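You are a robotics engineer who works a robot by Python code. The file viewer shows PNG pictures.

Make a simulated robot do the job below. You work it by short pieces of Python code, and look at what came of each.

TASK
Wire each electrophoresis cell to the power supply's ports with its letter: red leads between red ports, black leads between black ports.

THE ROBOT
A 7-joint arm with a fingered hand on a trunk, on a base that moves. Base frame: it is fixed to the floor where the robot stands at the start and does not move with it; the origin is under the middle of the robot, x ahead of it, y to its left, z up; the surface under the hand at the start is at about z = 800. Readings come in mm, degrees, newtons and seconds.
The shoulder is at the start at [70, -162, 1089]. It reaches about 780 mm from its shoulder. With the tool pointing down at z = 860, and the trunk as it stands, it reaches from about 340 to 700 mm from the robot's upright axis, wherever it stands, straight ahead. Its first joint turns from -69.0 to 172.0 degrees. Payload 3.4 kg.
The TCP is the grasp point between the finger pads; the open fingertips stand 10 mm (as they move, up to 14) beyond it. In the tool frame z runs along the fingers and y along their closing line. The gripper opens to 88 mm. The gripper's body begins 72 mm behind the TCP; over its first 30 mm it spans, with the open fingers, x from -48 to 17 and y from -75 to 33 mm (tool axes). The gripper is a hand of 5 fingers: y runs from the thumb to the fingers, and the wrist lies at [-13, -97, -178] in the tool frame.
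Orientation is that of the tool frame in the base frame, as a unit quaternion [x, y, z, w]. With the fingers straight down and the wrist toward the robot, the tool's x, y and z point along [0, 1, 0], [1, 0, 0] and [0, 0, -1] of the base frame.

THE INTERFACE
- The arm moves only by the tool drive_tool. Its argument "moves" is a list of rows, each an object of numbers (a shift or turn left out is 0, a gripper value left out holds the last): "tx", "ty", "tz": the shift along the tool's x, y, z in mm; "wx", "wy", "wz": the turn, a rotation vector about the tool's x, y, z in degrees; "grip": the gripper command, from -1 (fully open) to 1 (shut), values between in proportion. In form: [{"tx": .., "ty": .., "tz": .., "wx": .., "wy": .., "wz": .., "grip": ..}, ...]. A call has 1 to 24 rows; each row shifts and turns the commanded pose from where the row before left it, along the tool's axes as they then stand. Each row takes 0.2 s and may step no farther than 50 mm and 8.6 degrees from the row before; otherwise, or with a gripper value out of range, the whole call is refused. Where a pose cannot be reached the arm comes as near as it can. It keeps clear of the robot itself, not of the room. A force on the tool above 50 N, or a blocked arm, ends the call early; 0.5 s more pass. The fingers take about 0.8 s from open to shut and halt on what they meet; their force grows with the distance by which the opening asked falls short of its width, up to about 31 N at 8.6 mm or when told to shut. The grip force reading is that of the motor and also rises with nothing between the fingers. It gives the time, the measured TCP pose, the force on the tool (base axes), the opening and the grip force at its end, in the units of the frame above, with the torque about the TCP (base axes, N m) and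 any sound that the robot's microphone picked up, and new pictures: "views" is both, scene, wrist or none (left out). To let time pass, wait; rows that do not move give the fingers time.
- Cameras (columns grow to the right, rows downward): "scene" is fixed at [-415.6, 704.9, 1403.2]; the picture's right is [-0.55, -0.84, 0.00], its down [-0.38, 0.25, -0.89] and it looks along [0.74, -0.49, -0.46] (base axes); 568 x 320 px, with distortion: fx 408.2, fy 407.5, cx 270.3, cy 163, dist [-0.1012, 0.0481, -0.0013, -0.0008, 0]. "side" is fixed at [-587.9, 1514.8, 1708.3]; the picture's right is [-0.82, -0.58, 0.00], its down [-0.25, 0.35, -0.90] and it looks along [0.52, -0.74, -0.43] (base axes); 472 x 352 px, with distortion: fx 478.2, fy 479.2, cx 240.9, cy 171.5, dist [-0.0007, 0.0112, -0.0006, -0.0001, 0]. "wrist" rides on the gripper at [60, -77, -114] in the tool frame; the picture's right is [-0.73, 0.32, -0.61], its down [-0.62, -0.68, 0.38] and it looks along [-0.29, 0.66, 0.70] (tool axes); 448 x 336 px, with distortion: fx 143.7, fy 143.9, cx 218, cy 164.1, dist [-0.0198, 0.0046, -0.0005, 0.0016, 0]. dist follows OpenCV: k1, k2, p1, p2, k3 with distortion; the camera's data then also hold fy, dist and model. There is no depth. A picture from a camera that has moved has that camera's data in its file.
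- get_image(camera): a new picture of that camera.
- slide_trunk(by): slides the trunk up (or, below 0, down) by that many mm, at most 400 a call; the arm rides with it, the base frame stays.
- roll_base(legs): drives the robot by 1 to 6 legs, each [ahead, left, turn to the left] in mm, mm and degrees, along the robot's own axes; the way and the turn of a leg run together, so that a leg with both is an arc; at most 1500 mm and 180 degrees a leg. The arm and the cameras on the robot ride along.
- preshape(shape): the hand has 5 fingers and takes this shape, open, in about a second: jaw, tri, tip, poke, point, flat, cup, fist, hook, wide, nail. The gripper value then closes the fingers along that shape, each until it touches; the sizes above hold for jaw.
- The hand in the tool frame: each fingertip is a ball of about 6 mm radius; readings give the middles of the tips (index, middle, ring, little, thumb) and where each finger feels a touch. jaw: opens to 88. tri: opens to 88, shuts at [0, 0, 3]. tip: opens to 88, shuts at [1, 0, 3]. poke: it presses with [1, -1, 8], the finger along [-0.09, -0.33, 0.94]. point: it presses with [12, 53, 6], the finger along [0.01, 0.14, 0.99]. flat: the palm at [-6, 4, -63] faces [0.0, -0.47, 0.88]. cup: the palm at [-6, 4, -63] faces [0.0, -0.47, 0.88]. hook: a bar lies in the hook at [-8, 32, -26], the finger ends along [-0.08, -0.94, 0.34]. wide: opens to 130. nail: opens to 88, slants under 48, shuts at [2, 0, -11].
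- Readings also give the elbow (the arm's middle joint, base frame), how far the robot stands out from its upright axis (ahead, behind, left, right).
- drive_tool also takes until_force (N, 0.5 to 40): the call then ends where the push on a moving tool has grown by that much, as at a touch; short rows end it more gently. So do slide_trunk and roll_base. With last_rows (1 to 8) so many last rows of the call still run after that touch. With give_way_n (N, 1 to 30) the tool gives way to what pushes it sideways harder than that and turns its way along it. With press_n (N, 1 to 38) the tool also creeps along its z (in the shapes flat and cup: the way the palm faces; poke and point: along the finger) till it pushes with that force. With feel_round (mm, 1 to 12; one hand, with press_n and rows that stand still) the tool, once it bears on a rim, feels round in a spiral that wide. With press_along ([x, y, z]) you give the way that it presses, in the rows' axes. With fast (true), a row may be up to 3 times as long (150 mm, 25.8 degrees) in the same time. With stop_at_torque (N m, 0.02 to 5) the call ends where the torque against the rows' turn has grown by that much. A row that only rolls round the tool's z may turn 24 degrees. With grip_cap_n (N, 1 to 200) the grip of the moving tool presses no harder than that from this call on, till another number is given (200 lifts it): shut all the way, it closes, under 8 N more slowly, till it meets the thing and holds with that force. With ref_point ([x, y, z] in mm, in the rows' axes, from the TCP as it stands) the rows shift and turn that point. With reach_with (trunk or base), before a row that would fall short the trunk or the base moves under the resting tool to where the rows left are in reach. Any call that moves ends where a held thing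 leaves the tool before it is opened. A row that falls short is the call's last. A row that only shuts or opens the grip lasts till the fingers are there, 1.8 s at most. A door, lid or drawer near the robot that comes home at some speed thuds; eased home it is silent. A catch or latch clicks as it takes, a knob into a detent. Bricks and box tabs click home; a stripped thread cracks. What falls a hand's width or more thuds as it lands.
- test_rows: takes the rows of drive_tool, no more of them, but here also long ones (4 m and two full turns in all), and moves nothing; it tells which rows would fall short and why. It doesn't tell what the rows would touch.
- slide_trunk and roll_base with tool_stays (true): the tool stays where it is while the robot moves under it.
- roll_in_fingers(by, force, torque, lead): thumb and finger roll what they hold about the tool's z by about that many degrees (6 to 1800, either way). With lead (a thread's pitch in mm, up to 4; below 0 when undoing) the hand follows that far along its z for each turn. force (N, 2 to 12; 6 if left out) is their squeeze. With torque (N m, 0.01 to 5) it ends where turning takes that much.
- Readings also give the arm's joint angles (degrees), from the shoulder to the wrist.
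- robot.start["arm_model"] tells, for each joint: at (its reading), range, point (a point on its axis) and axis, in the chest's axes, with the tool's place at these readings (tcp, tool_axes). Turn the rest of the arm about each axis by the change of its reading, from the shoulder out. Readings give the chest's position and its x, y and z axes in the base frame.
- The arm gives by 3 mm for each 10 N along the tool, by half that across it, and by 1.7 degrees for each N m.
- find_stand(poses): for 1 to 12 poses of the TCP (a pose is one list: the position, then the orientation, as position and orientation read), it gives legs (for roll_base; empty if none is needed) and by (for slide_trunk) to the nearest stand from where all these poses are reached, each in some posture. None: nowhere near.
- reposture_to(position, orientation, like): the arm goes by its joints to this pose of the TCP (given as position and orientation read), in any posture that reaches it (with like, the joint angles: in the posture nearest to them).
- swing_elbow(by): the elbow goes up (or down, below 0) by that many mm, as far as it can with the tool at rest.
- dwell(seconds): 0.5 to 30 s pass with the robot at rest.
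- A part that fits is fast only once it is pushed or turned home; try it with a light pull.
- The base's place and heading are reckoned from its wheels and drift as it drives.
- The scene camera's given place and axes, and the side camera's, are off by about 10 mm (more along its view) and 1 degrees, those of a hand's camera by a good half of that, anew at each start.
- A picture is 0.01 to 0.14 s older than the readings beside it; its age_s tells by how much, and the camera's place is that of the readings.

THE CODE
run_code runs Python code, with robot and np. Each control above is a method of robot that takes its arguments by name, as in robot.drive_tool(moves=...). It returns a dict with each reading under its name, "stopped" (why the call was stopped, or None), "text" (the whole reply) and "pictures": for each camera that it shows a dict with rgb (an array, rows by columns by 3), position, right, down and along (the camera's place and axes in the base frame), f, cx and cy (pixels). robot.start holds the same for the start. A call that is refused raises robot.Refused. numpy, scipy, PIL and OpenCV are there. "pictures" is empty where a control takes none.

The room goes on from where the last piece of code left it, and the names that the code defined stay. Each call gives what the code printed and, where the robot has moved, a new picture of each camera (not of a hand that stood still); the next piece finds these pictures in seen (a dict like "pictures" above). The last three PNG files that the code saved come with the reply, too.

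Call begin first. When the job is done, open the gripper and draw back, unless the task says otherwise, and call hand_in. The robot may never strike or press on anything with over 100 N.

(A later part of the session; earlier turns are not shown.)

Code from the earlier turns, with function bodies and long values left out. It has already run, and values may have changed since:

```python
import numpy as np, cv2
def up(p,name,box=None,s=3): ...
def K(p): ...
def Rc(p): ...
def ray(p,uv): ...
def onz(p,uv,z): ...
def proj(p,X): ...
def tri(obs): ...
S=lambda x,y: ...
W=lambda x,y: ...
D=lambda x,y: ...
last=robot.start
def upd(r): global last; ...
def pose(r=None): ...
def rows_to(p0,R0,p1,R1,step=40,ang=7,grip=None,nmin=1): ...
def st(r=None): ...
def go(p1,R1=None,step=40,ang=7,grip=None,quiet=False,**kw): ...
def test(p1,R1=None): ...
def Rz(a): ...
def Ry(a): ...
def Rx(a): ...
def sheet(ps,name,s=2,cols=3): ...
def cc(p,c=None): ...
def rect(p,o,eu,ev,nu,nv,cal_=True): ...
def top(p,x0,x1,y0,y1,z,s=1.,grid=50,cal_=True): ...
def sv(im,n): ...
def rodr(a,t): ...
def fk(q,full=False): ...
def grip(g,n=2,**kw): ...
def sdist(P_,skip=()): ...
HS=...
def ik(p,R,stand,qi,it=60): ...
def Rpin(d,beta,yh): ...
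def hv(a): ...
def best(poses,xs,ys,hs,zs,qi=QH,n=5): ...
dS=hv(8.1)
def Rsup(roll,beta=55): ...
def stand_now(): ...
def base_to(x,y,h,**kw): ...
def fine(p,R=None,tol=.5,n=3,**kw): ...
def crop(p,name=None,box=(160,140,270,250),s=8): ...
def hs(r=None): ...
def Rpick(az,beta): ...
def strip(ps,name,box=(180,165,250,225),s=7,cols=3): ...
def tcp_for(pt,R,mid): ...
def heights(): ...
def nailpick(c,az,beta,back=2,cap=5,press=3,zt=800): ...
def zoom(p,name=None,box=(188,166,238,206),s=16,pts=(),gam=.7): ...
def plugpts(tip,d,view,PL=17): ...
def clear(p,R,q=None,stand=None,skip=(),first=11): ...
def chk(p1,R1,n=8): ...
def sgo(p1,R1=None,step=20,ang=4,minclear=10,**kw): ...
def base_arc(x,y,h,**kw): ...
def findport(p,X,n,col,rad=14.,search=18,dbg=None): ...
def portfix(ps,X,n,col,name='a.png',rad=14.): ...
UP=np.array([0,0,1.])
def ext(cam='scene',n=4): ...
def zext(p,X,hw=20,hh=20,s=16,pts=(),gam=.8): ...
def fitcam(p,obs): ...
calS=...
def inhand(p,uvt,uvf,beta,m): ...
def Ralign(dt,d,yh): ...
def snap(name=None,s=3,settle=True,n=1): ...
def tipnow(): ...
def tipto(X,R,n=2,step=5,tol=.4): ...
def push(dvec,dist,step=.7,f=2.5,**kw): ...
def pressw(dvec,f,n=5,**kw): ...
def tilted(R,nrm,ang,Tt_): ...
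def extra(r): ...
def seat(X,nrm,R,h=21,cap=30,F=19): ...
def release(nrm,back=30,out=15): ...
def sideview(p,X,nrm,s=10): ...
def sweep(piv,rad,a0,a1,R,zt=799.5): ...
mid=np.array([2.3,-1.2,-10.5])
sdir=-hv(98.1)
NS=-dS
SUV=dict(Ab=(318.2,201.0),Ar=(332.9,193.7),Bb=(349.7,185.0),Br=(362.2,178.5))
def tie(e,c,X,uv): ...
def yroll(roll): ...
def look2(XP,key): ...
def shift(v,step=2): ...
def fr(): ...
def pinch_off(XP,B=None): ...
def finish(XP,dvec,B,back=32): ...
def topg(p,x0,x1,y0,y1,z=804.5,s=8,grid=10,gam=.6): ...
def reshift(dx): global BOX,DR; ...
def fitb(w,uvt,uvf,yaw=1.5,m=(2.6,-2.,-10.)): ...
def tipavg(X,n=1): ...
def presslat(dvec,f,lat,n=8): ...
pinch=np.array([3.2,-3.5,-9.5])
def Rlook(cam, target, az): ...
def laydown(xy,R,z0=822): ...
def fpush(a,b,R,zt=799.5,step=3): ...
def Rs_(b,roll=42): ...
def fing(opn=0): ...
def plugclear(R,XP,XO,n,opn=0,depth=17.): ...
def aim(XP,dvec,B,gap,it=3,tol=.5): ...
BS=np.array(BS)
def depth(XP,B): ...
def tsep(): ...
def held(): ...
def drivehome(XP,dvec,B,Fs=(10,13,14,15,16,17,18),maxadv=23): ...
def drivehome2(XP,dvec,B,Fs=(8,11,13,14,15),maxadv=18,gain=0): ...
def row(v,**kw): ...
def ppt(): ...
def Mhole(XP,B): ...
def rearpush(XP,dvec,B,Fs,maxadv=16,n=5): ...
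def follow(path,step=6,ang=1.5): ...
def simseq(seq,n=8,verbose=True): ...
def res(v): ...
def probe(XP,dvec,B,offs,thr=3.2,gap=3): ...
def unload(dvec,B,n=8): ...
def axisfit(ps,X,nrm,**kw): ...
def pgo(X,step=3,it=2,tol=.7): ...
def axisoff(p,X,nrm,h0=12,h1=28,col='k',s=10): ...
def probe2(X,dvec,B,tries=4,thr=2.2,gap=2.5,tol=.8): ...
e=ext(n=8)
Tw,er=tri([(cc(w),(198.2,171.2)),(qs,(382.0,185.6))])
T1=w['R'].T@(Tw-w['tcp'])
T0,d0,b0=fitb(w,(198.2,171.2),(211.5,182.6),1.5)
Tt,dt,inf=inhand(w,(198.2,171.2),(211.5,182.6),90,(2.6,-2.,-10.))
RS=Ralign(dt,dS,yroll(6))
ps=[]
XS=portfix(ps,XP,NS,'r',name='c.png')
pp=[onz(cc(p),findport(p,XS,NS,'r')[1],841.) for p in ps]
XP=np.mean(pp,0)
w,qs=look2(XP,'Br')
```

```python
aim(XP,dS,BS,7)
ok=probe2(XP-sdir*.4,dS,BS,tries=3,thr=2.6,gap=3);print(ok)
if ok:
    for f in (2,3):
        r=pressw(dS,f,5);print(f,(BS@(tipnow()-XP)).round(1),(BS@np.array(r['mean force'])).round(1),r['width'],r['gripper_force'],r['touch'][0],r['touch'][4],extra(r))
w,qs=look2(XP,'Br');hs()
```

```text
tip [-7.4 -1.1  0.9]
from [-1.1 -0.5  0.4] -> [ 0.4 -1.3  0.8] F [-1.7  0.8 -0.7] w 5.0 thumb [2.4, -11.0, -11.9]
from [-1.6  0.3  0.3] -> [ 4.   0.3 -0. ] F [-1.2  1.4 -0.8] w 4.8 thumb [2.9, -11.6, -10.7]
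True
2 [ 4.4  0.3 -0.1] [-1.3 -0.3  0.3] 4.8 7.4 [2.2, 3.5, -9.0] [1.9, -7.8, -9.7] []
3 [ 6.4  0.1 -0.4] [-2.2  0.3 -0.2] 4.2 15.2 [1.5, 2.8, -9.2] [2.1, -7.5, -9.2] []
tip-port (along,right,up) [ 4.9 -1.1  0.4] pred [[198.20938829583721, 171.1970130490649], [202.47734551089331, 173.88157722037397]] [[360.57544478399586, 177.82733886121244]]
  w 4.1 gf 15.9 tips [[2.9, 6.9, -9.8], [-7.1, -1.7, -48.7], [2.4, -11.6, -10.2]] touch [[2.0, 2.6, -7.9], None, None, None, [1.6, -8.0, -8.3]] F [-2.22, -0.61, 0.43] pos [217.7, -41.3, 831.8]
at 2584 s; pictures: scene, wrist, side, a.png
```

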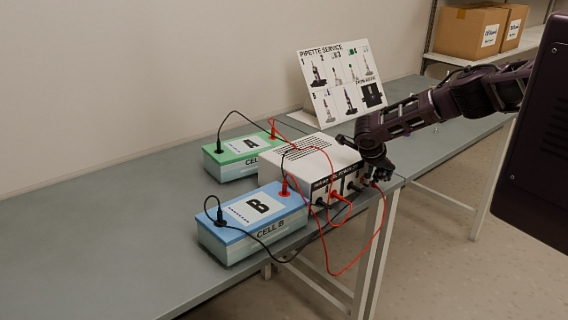

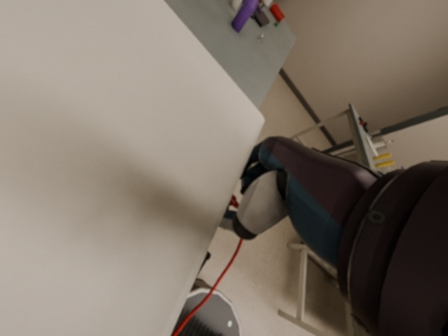

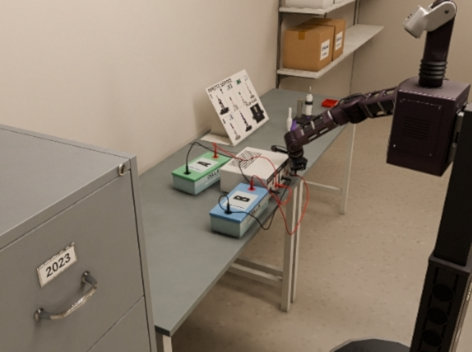

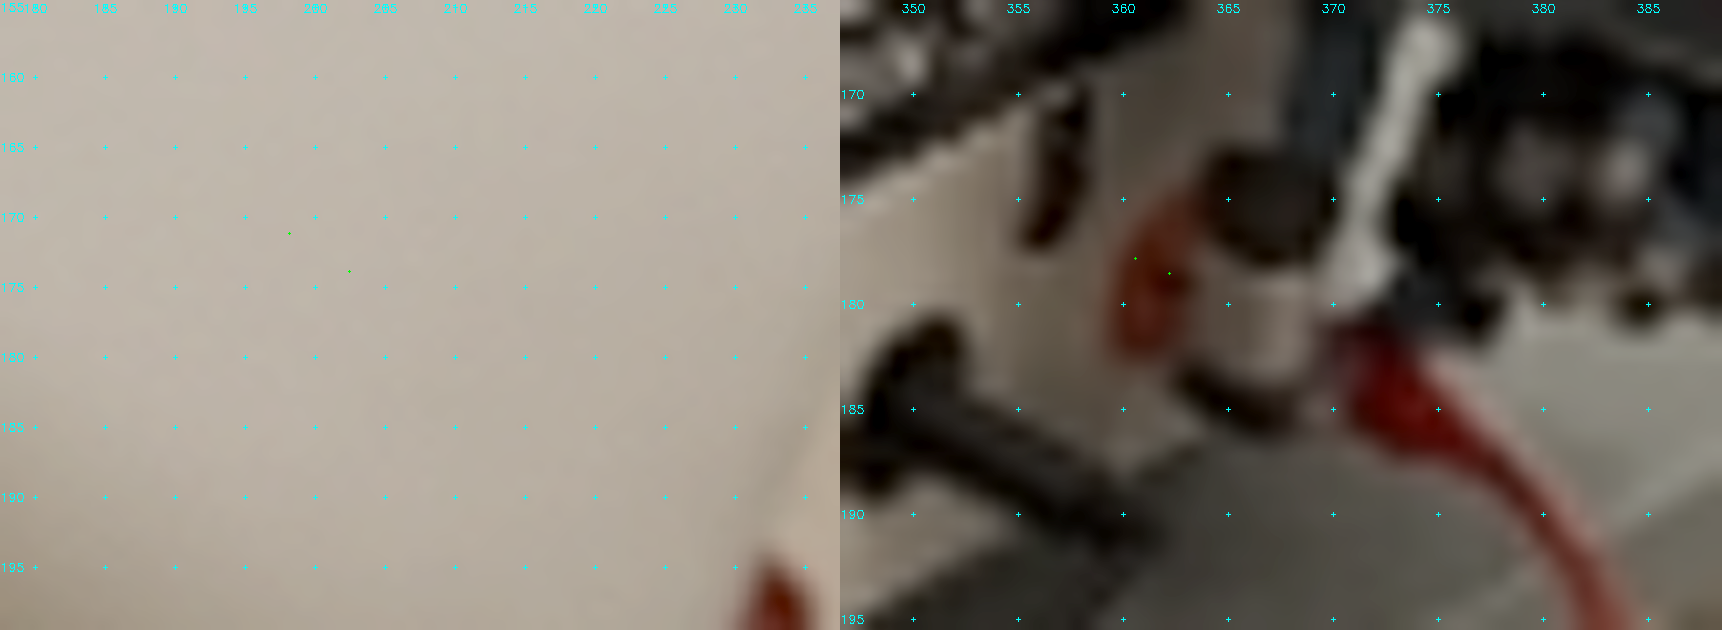

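```python
shift(-UP*.8,1)
for f in (5,7,9):
    r=pressw(dS,f,5);Fv=BS@np.array(r['mean force']);o=BS@(tipnow()-XP);print(f,o.round(1),Fv.round(1),r['width'],r['gripper_force'],r['touch'][0] if r.get('touch') else None,r['touch'][4] if r.get('touch') else None,extra(r))
    if not held() or r['width']<3.3 or o[0]>10: break
f=abs(Fv[0]);shift(NS*f*.2,1.5);grip(0.5,4);hs()
shift(UP*22,4);shift(NS*40,6)
R=Rs_(78,6);pv=[];p0=pose()[0]
for v in (NS*5,NS*15+sdir*35,NS*15+sdir*70-UP*10):
    sgo(p0+v,R,step=8,ang=3,until_force=3);pv.append(snap(n=3))
XA=axisfit(pv,XP,NS,col='r',h0=16,h1=32);print(XA,BS@(XA-XP))
sv(np.hstack([sideview(p,XP,NS,8) for p in pv]),'a.png')
e=ext(n=6);qs=tie(e,calS,XP,SUV['Br']);sv(zext(qs,XP-dS*25,24,18,20,pts=proj(qs,[XP+NS*k for k in (0,15,30,45,60)])),'b.png')
```

```text
5 [ 6.4  0.1 -1.3] [-3.2 -0.3  0.9] 4.1 15.9 [2.9, 3.4, -7.5] [1.0, -8.1, -9.5] []
7 [8.2 0.5 0.2] [-5.  -0.   0.5] 4.1 16.0 [1.7, 4.0, -9.5] [1.2, -7.9, -9.2] []
9 [ 8.7  2.5 -0.3] [-7.   0.3  1. ] 4.1 15.5 [2.7, 4.7, -10.0] [-0.7, -7.6, -9.6] []
  w 22.8 gf 0.1 tips [[1.7, 17.0, -9.9], [-7.4, -2.4, -39.9], [1.6, -18.3, -11.1]] touch None F [-1.5, -0.03, 0.64] pos [221.7, -42.0, 831.5] 
at [176.5 -46.8 854. ] J [  72.   38. -112.   80.   48.  -72.  149.] clear ((58.6, 'ps', 17), 9, np.float64(0.0)) w 22.8 gf 0.0
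at [174.2 -84.8 850.7] J [  72.   43. -113.   79.   47.  -67.  146.] clear ((75.7, 'ps', 17), 10, np.float64(0.0)) w 22.8 gf 0.2
at [ 178.5 -119.7  842.2] J [  70.   44. -112.   73.   48.  -63.  141.] clear ((67.8, 'ps', 17), 15, np.float64(0.0)) w 22.8 gf 0.0
  eu [-0.1  0.9 -0.4] off -0.1 w 11.0
  eu [-0.1  1.  -0.2] off -0.8 w 10.9
  eu [-0.1  1.   0.1] off -1.8 w 11.3
  axis shift [ 0.2 -1.5 -3.5] res [ 0.1 -0.1  0.1  0. ]
[247.2 -35.2 837.5] [ 0.   1.5 -3.5]
at 2601 s; pictures: scene, wrist, side, a.png, b.png
```

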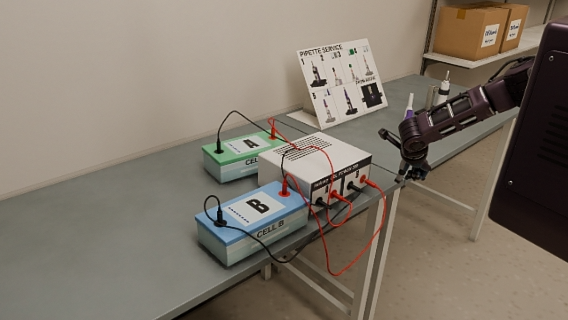

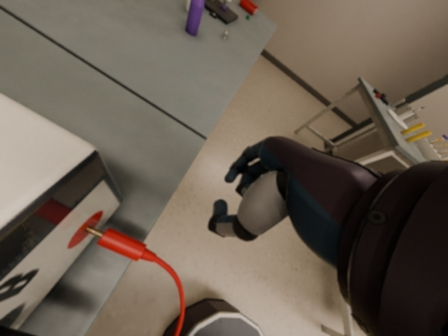

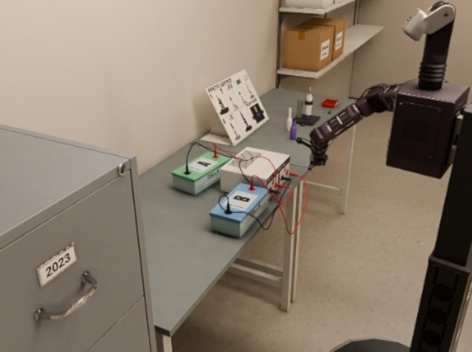

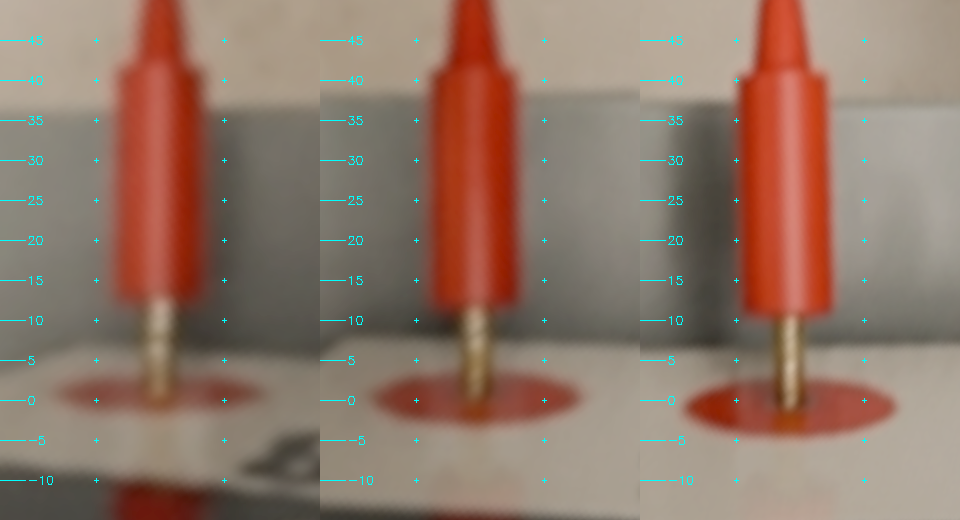

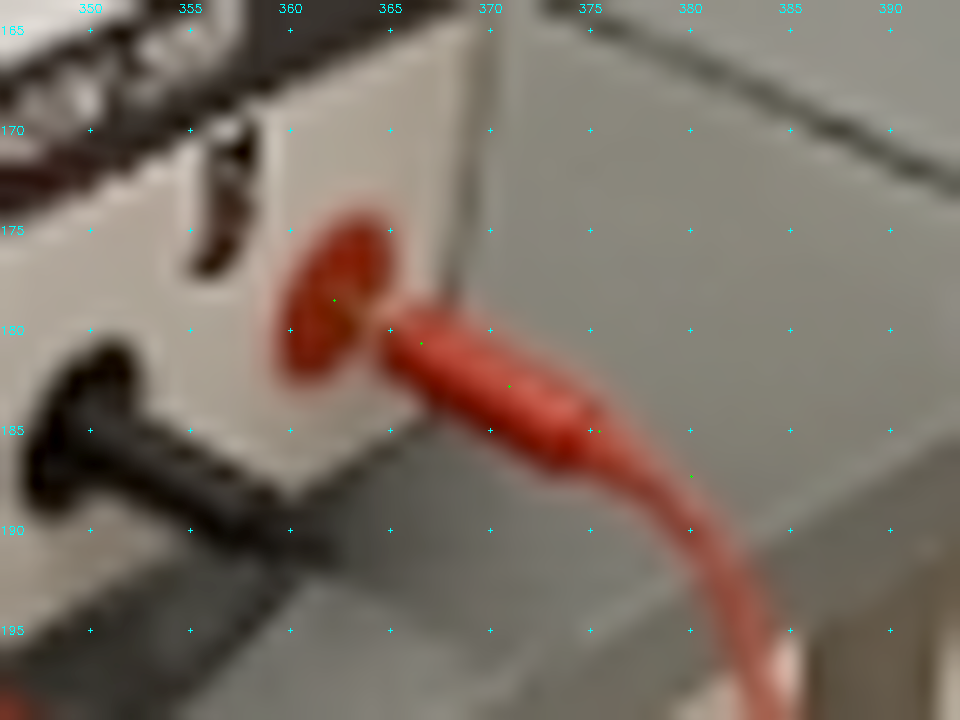

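```python
grip(1,6,grip_cap_n=6)
XR=XP+sdir*1.5-UP*3.2
pgo(XR+NS*75+UP*22,8,0);pgo(XR+NS*66+UP*8,3,0);pgo(XR+NS*64,2,3);print(BS@(ppt()-XP),last['mean force'])
w=snap(n=2);e=ext(n=6);qs=tie(e,calS,XP,SUV['Br'])
sv(np.hstack([zoom(w,None,box=(180,150,250,205),s=12,pts=proj(cc(w),[XP+NS*k for k in (20,30,40,50)]+[ppt()])),zext(qs,XP-dS*35,20,15,22,pts=proj(qs,[XP+NS*k for k in (0,15,30,45)]+[ppt()]))]),'b.png')
r=push(dS,12,.6,2.5);upd(robot.dwell(seconds=.5));print(r['stopped'],BS@(ppt()-XP),BS@np.array(last['mean force']))
ok=rearpush(XP,dS,BS,(3,4),maxadv=12)
w=snap(n=2);e=ext(n=6);qs=tie(e,calS,XP,SUV['Br'])
sv(np.hstack([zoom(w,None,box=(180,150,250,205),s=12,pts=proj(cc(w),[XP+NS*k for k in (20,30,40,50)]+[ppt()])),zext(qs,XP-dS*35,20,15,22,pts=proj(qs,[XP+NS*k for k in (0,15,30,45)]+[ppt()]))]),'a.png')
```

```text
[-63.3   0.2  -2.3] [-0.08, 0.1, 0.54]
stopped in row 16: the force on the tool changed by as much as was asked; the commanded pose now lies on the row's line, as far along as the tool got [-56.    0.7  -2.8] [-1.6 -0.1  0.3]
3 pt [-55.6   0.9  -2.1] F [-2.  -0.   0.6] M [ 0. -0. -0.] touch None [3.7, 2.2, -10.6] []
4 pt [-54.1   0.7  -2.7] F [-1.4 -0.3  1. ] M [-0. -0. -0.] touch None [3.7, 2.2, -10.6] []
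at 2622 s; pictures: scene, wrist, side, b.png, a.png
```

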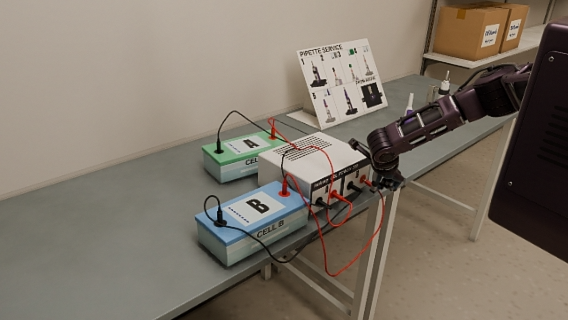

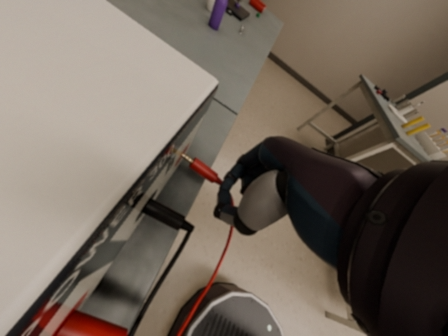

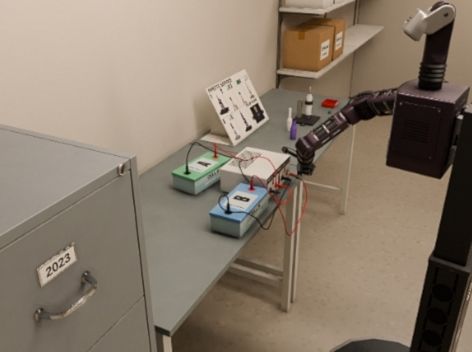

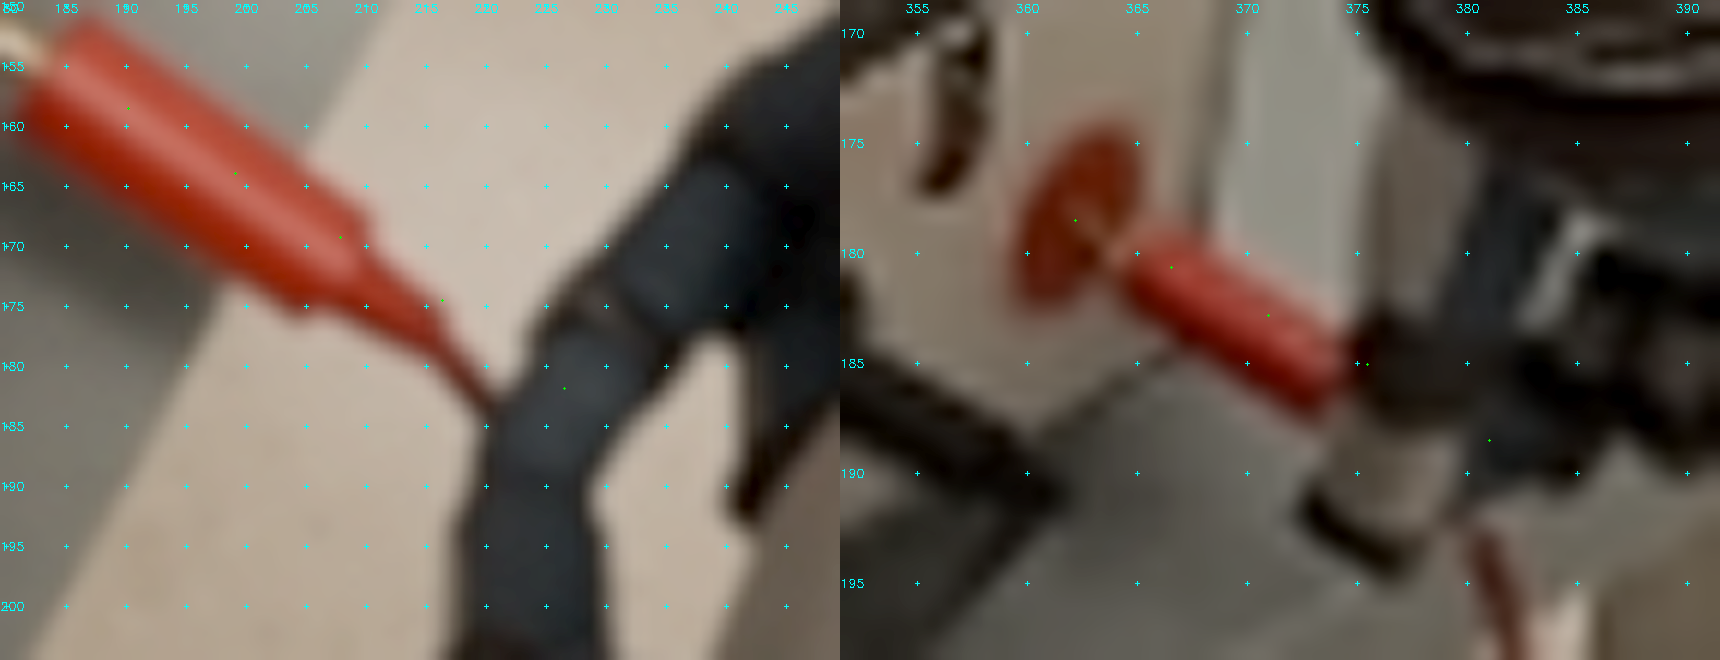

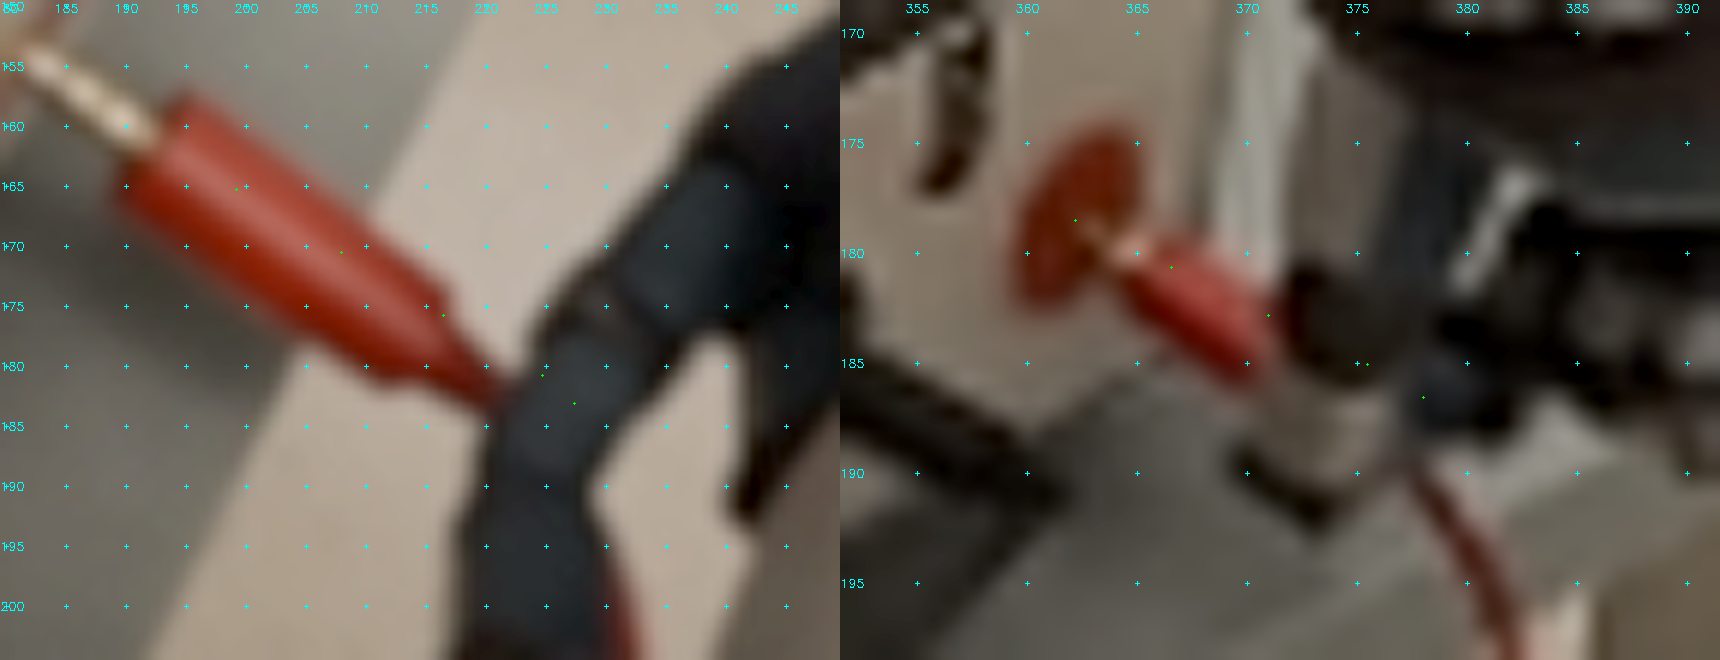

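```python
shift(NS*10+UP*6,2);shift(UP*20+NS*5,5);grip(0.5,4)
R=Rs_(80,6);pv=[];p0=pose()[0]
for v in (UP*0,NS*8+sdir*35-UP*5,NS*8+sdir*70-UP*10):
    sgo(p0+v,R,step=8,ang=3,until_force=3);pv.append(snap(n=3))
XA=axisfit(pv,XP,NS,col='r',h0=22,h1=34);print(XA,BS@(XA-XP))
sv(np.hstack([sideview(p,XP,NS,8) for p in pv]),'a.png')
e=ext(n=6);qs=tie(e,calS,XP,SUV['Br']);sv(zext(qs,XP-dS*25,24,18,20,pts=proj(qs,[XP+NS*k for k in (0,15,30,45,60)])),'b.png');print(pinch,mid)
```

```text
at [176.5 -34.5 855.2] J [  71.   37. -111.   79.   49.  -74.  147.] clear ((73.1, 'ps', 17), 8, np.float64(0.0)) w 21.0 gf 0.0
at [173.6 -70.5 848.5] J [  71.   40. -112.   78.   49.  -69.  145.] clear ((71.0, 'ps', 17), 9, np.float64(0.0)) w 21.0 gf 0.0
at [ 178.1 -106.7  846.5] J [  70.   43. -111.   74.   49.  -65.  140.] clear ((66.4, 'ps', 17), 13, np.float64(0.0)) w 21.0 gf 0.0
  eu [-0.1  0.9 -0.5] off 1.6 w 10.9
  eu [-0.1  1.  -0.3] off 1.9 w 10.9
  eu [-0.1  1.  -0. ] off 0.2 w 11.1
  axis shift [-0.   0.3 -3.5] res [ 0.4 -0.6  0.3  0. ]
[246.9 -33.4 837.5] [ 0.  -0.3 -3.5]
[ 3.2 -3.5 -9.5] [  2.3  -1.2 -10.5]
at 2632 s; pictures: scene, wrist, side, a.png, b.png
```

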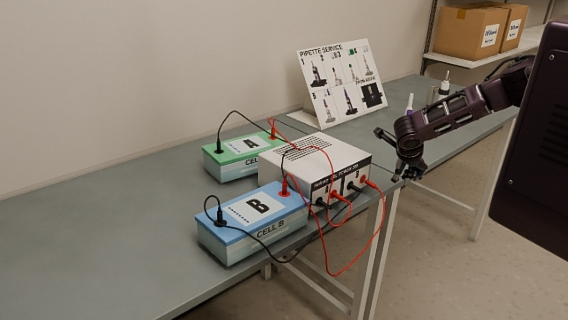

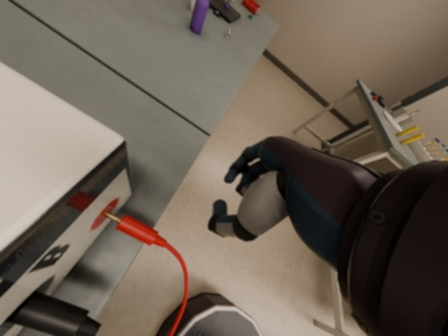

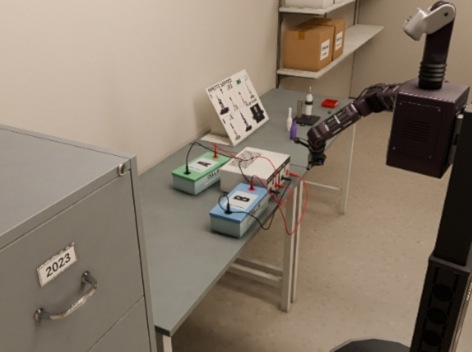

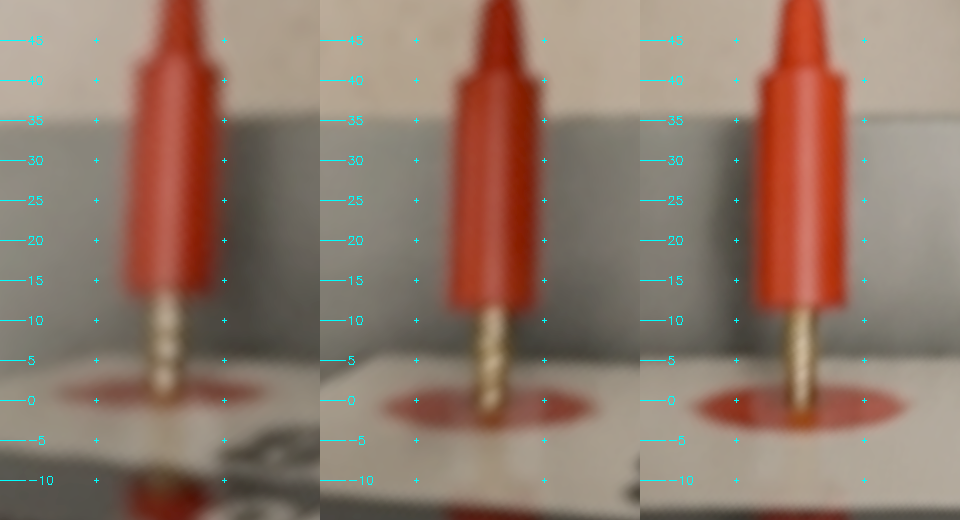

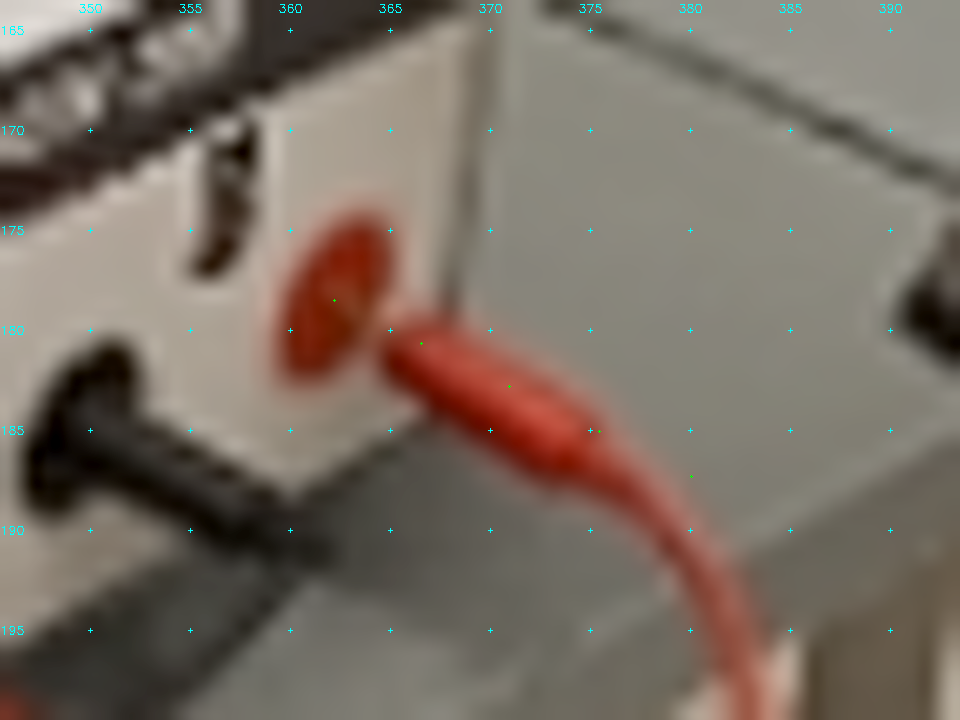

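```python
pg=np.array([2.6,-2.,-10.2]);XG=XP+NS*31-UP*2.8
def tgo(pt,X,step=3,it=2,tol=.7):
    for i in range(it+1):
        p,R_=pose();e_=X-(p+R_@pt)
        if i and np.linalg.norm(e_)<tol: break
        shift(e_,step);upd(robot.dwell(seconds=.5))
    p,R_=pose();return p+R_@pt
sgo(XG+NS*15+UP*28-R@pg,R,step=8,until_force=3);tgo(pg,XG+UP*20,4,0);print(BS@(tgo(pg,XG,2,3)-XP),last['mean force']);hs()
grip(1,6,grip_cap_n=4);hs()
```

```text
at [200.7 -41.  854.8] J [  72.   33. -110.   70.   52.  -71.  141.] clear ((60.4, 'ps', 14), 13, np.float64(0.0)) w 21.0 gf 0.1
[-30.8  -0.3  -2.9] [-0.42, 0.11, -0.13]
  w 21.0 gf 0.1 tips [[1.8, 17.1, -10.1], [-6.7, -3.1, -39.5], [1.9, -18.2, -10.4]] touch None F [-0.42, 0.11, -0.13] pos [215.7, -38.7, 827.5] 
  w 6.8 gf 4.3 tips [[3.0, 8.3, -10.2], [-7.1, -3.4, -46.3], [2.7, -12.5, -12.2]] touch [[3.0, 3.7, -11.0], None, None, None, [2.4, -8.4, -11.3]] F [-0.11, -0.08, 0.12] pos [215.7, -38.8, 827.5]
at 2642 s; pictures: scene, wrist, side
```

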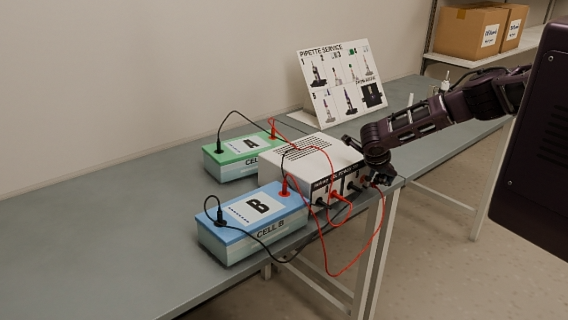

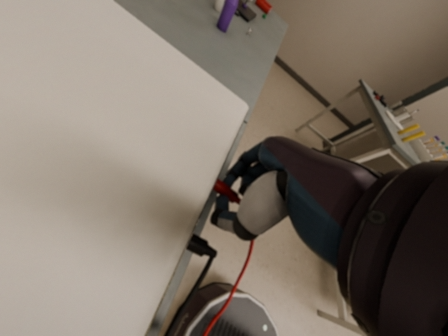

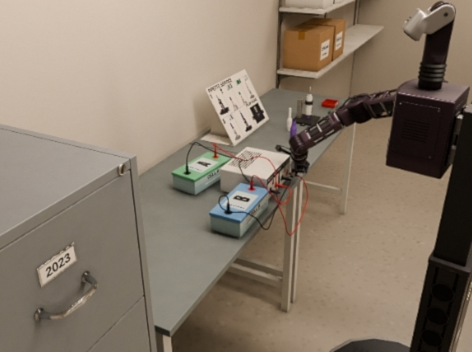

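```python
for c_ in (10,16): grip(1,3,grip_cap_n=c_);hs()
shift(UP*2.2,1)
def po(): p,R_=pose();return (BS@(p+R_@pg-XP)).round(1)
upd(robot.dwell(seconds=.5));print(po(),BS@np.array(last['mean force']))
for f in (4,6,8,10,11,12,13,14):
    r=pressw(dS,f,5);Fv=BS@np.array(r['mean force']);o=po();print(f,o,Fv.round(1),Mhole(XP,BS).tolist(),r['width'],r['gripper_force'],r['touch'][0] if r.get('touch') else None,r['touch'][4] if r.get('touch') else None,extra(r))
    if 'snap' in ' '.join(extra(r)) or not held() or r['width']<4 or o[0]>-17: break
    lat=Fv*[0,1,1]
    if np.linalg.norm(lat)>.9: shift(BS.T@(lat*min(.5,1/np.linalg.norm(lat))))
w,qs=look2(XP,'Br')
```

```text
w 5.9 gf 10.3 tips [[2.9, 6.4, -10.8], [-7.1, -2.2, -49.5], [1.5, -12.0, -12.3]] touch [[2.7, 4.2, -11.2], None, None, None, [1.5, -8.0, -12.3]] F [-0.19, -0.7, -0.12] pos [215.6, -38.7, 827.5] 
  w 5.1 gf 16.1 tips [[2.9, 6.4, -10.8], [-7.1, -2.2, -49.5], [2.1, -11.2, -11.6]] touch [[2.4, 4.1, -11.2], None, None, None, [1.4, -7.0, -12.0]] F [-0.55, -0.24, -0.04] pos [215.6, -38.8, 827.5] 
[-30.3  -0.8  -0.8] [ 0.1  0.4 -0.1]
4 [-29.1  -0.2  -0.9] [-2.   0.3 -0.4] [0.011, 0.032, -0.003] 5.0 15.6 [3.3, 3.6, -11.3] [1.7, -6.8, -12.1] []
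6 [-27.2   0.1  -1.2] [-3.8  1.1 -0.4] [-0.019, 0.017, -0.003] 5.1 16.1 [2.8, 4.4, -11.1] [1.5, -7.0, -11.8] []
8 [-23.1   0.2  -1.8] [-3.2  0.6 -0.7] [-0.016, 0.045, -0.0] 5.1 16.1 [2.3, 4.1, -10.4] [3.0, -7.2, -11.8] []
10 [-21.9  -0.6  -0.2] [-6.6  0.9 -0.8] [0.0, 0.018, -0.021] 5.1 15.8 [3.0, 3.9, -11.1] [0.7, -7.4, -12.4] []
11 [-21.1   1.6  -1.1] [-9.4  1.2 -0.4] [0.013, 0.003, -0.008] 5.2 16.0 [2.8, 3.9, -10.6] [1.3, -8.3, -12.0] []
12 [-17.7   1.3  -0.6] [-8.4  0.1 -0.7] [-0.024, 0.015, -0.047] 5.1 15.8 [2.9, 2.8, -11.4] [2.1, -8.7, -12.3] ['heard: snap']
tip-port (along,right,up) [17.7  0.9  3.5] pred [[198.20386605145703, 171.1961846669107], [212.17537847454363, 183.16420588062377]] [[357.5095047083437, 174.82323770222087]]
at 2655 s; pictures: scene, wrist, side, a.png
```

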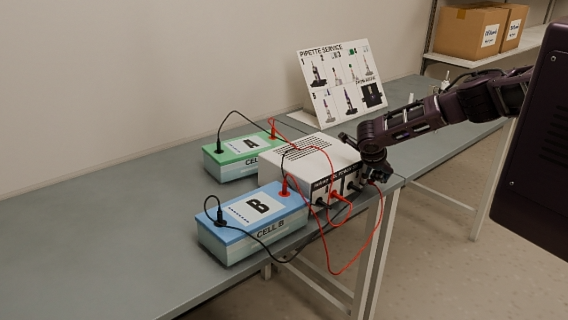

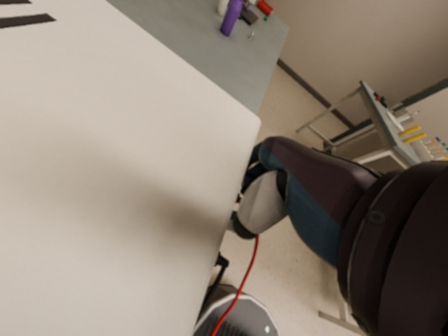

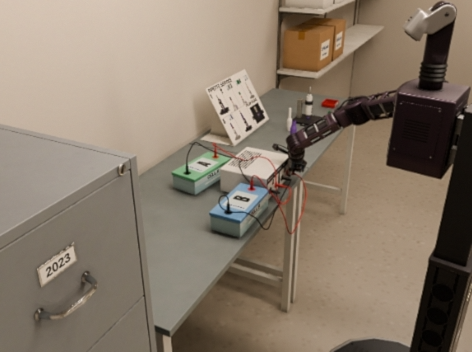

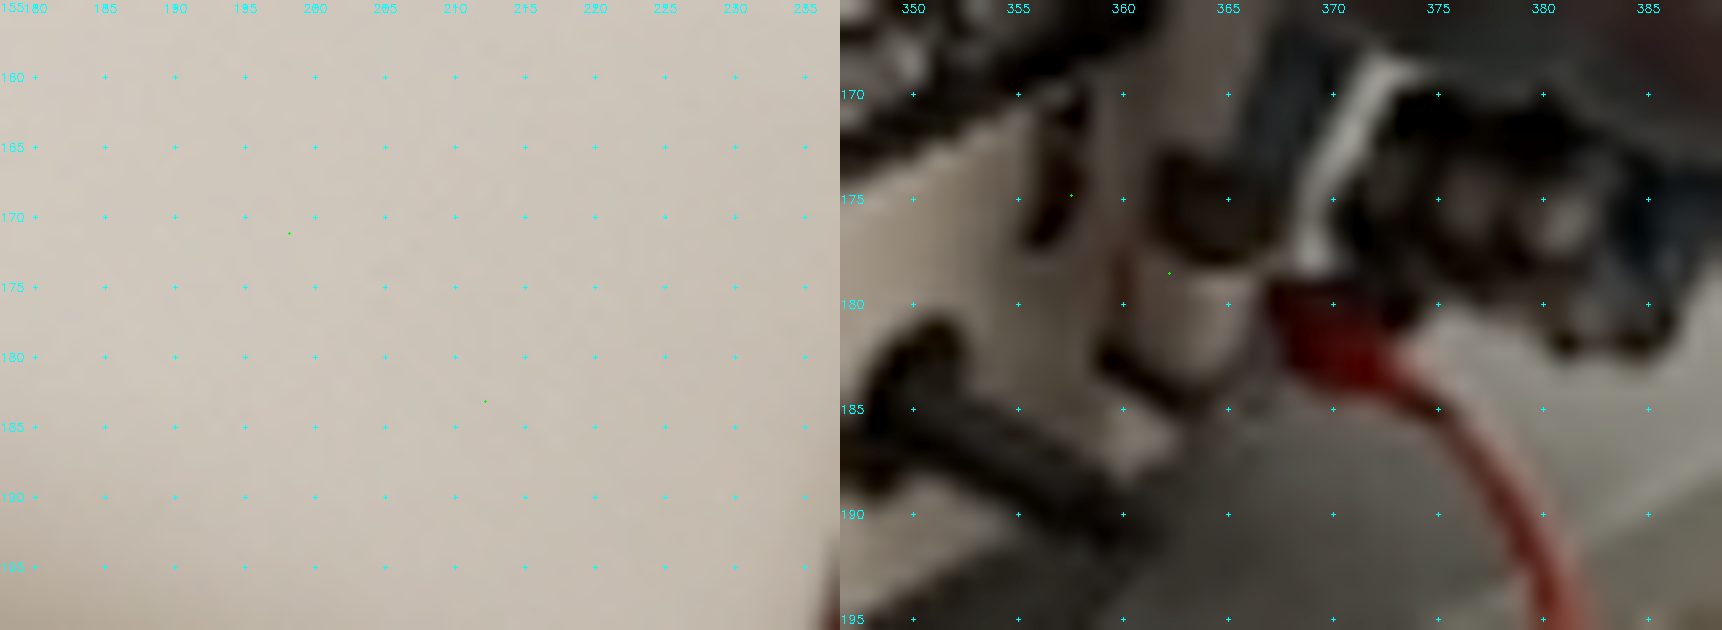

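```python
r=pressw(dS,13,5);print(po(),BS@np.array(r['mean force']),extra(r))
finish(XP,dS,BS,back=30)
shift(NS*35,6);p0=pose()[0];R=pose()[1];pv=[]
for v in (NS*5+sdir*25,NS*10+sdir*65-UP*10):
    sgo(p0+v,R,step=8,until_force=3);pv.append(snap(n=3))
sv(np.hstack([sideview(p,XP,NS,10) for p in pv]),'a.png');XSBr=XP.copy()
```

```text
[-16.4   1.8  -1.7] [-10.7  -0.1  -0.6] []
home [-14.4  -0.3  -3.1] [-12.1  -0.3  -0.9] []
pull [-15.8  -1.   -2.5] [ 2.1 -0.7 -2. ] []
  w 27.0 gf 0.0 tips [[1.7, 18.3, -10.9], [-7.9, -3.9, -39.9], [2.4, -19.3, -10.5]] touch [None, [-9.0, 1.0, -19.8], None, None, None] F [0.03, 0.27, -1.24] pos [229.8, -37.5, 829.9] 
at [189.3 -72.1 859.1] J [  71.   39. -108.   74.   50.  -71.  140.] clear ((71.3, 'ps', 14), 9, np.float64(0.0)) w 26.9 gf 0.0
at [ 190.4 -112.4  849.7] J [  69.   42. -108.   69.   50.  -66.  135.] clear ((66.4, 'ps', 17), 12, np.float64(0.0)) w 26.9 gf 0.0
at 2672 s; pictures: scene, wrist, side, a.png
```

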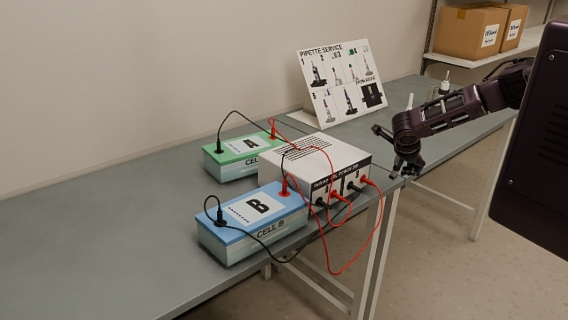

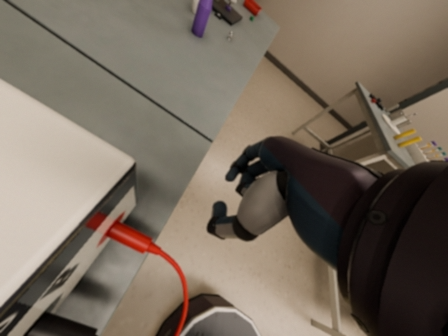

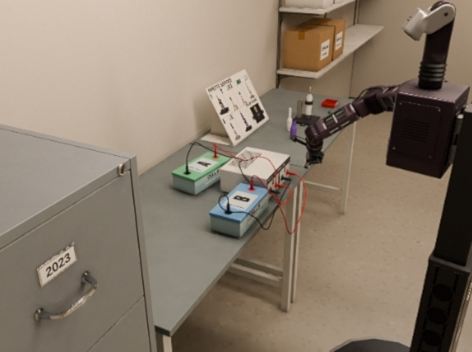

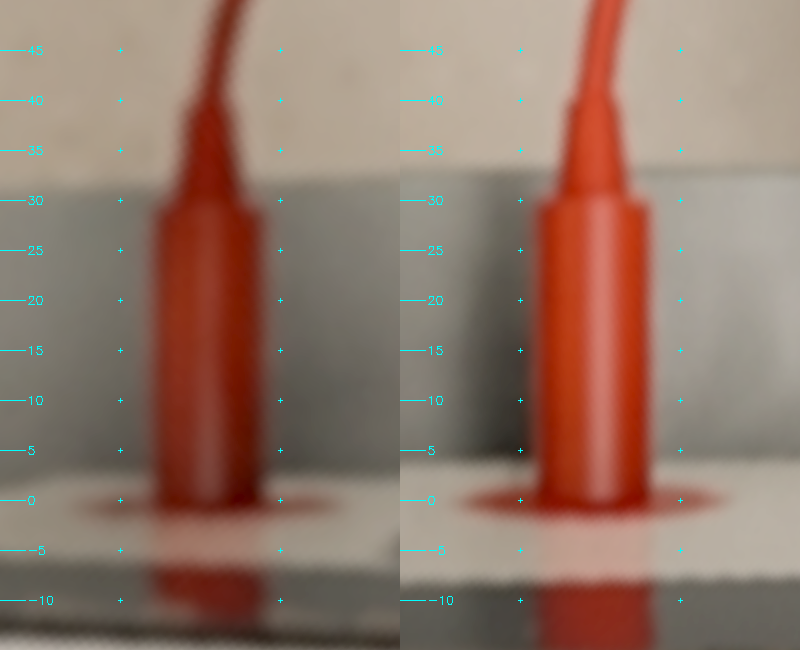

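```python
sgo((185,-100,960),Rpick(15,80),step=12,until_force=3)
ims=[]
XAr=XSBr-sdir*(54.4+67.8);XAb=XAr-sdir*55;XBk=XSBr-sdir*54.4
sgo((170,-30,965),Rpick(20,85),step=12,until_force=3);w=snap(n=4);ims.append(sideview(w,XBk,NS,8))
base_arc(-400,300,0,until_force=3)
sgo((150,20,960),Rpick(20,85),step=12,until_force=3);w=snap(n=4);ims.append(sideview(w,XAr,NS,8));ims.append(sideview(w,XAb,NS,8));up(w,'b.png',(0,100,300,336),4)
sv(np.hstack(ims),'a.png')
```

```text
at [184.6 -99.  961.7] J [  88.   48. -118.   92.   50.  -77.  138.] clear ((79.3, 'ps', 17), 6, np.float64(0.0)) w 26.9 gf 0.0
at [169.3 -28.8 963.8] J [  94.   38. -126.   97.   57.  -80.  142.] clear ((154.4, 'ps', 14), 5, np.float64(0.0)) w 26.9 gf 0.1
base [-398.9, 302.1, -0.2] None tcp [127.7, 53.1, 963.5] w 26.9
at [151.7  20.2 960.5] J [  92.   40. -126.   89.   57.  -75.  135.] clear ((160.3, 'ps', 14), 4, np.float64(0.0)) w 26.9 gf 0.0
at 2686 s; pictures: scene, wrist, side, b.png, a.png
```

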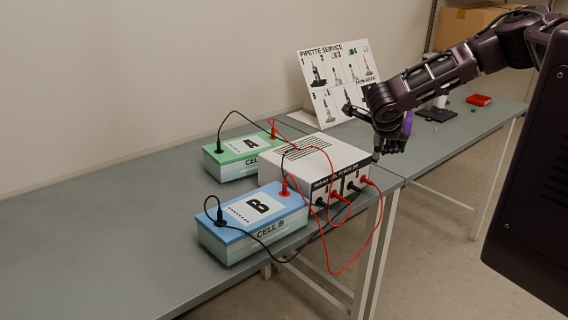

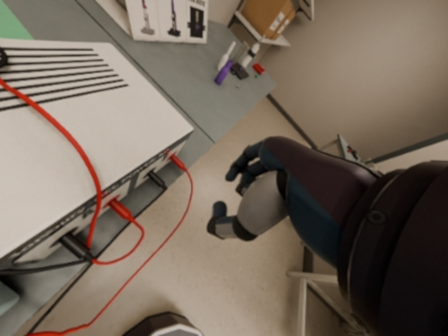

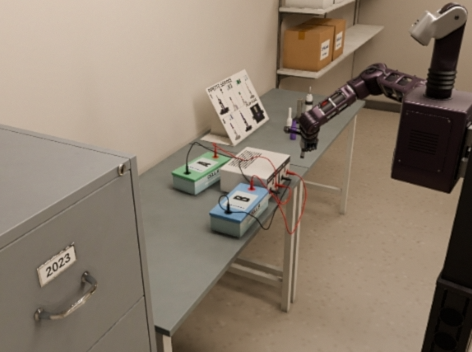

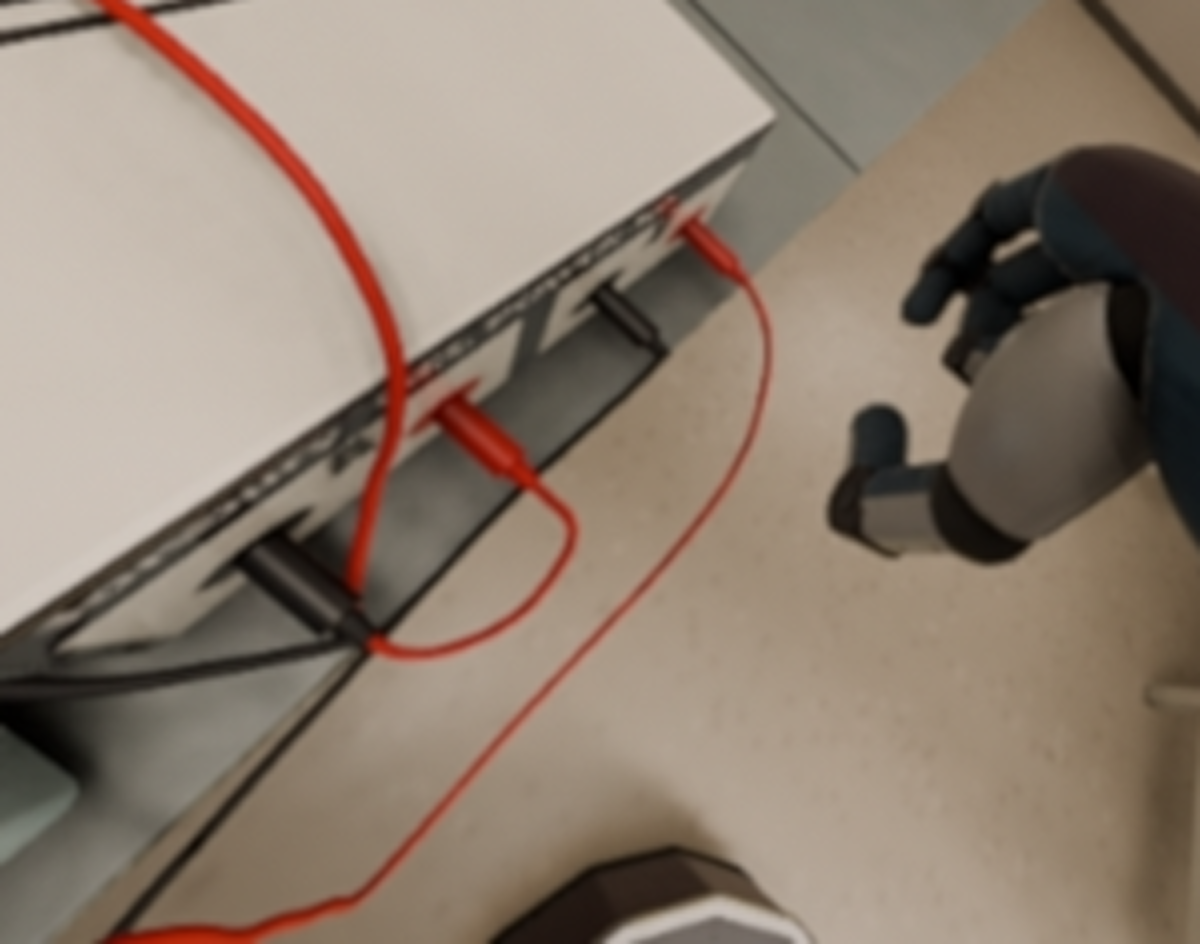

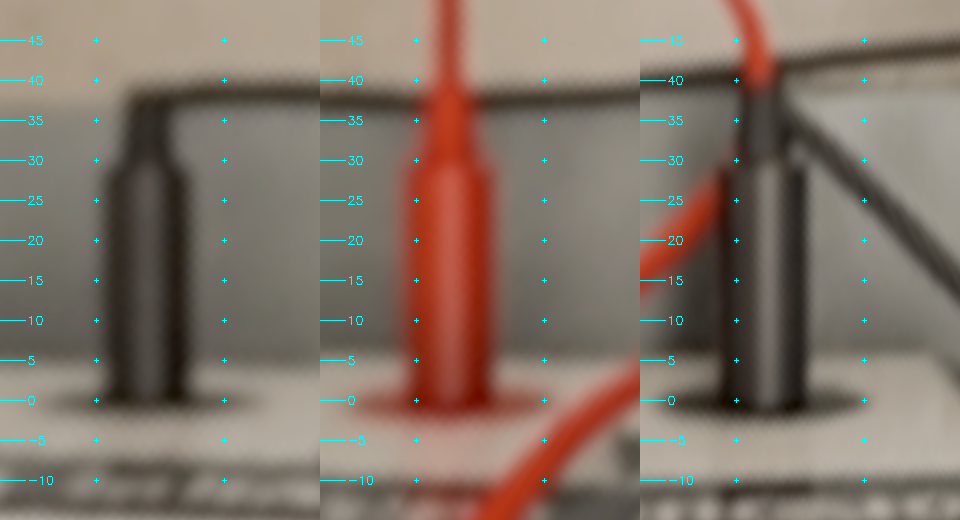

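```python
upd(robot.slide_trunk(by=130,until_force=4));grip(-1,4,grip_cap_n=200)
base_arc(-520,260,0,until_force=4);upd(robot.dwell(seconds=3));st();hs()
e=ext(n=10);s_=robot.start['pictures']['scene']
a=cv2.resize(s_['rgb'][30:290,110:530],None,fx=2.6,fy=2.6,interpolation=cv2.INTER_CUBIC);b=cv2.resize(e['rgb'][30:290,110:530],None,fx=2.6,fy=2.6,interpolation=cv2.INTER_CUBIC)
sv(np.vstack([a,b]),'a.png')
sv(np.hstack([zoom(e,None,bx,14) for bx in [(209,128,229,158),(263,113,283,143),(210,200,230,230),(274,172,294,202)]]),'b.png')
up(e,'c.png',(185,100,405,285),6)
```

```text
base [-519.8, 263.7, 0.3] None tcp [28.9, -22.9, 1090.0] w 81.0
pos [  30.8  -22.  1090.2] F [ 0.1  0.1 -0.2] w 81.0 gf 0.2 J [  92.   40. -126.   89.   57.  -75.  135.] stop None
  w 81.0 gf 0.2 tips [[0.1, 48.7, 2.5], [-7.9, -3.9, -39.9], [0.2, -49.8, 1.3]] touch None F [0.13, 0.01, -0.16] pos [30.8, -22.0, 1090.2]
at 2708 s; pictures: scene, wrist, side, a.png, b.png, c.png
```

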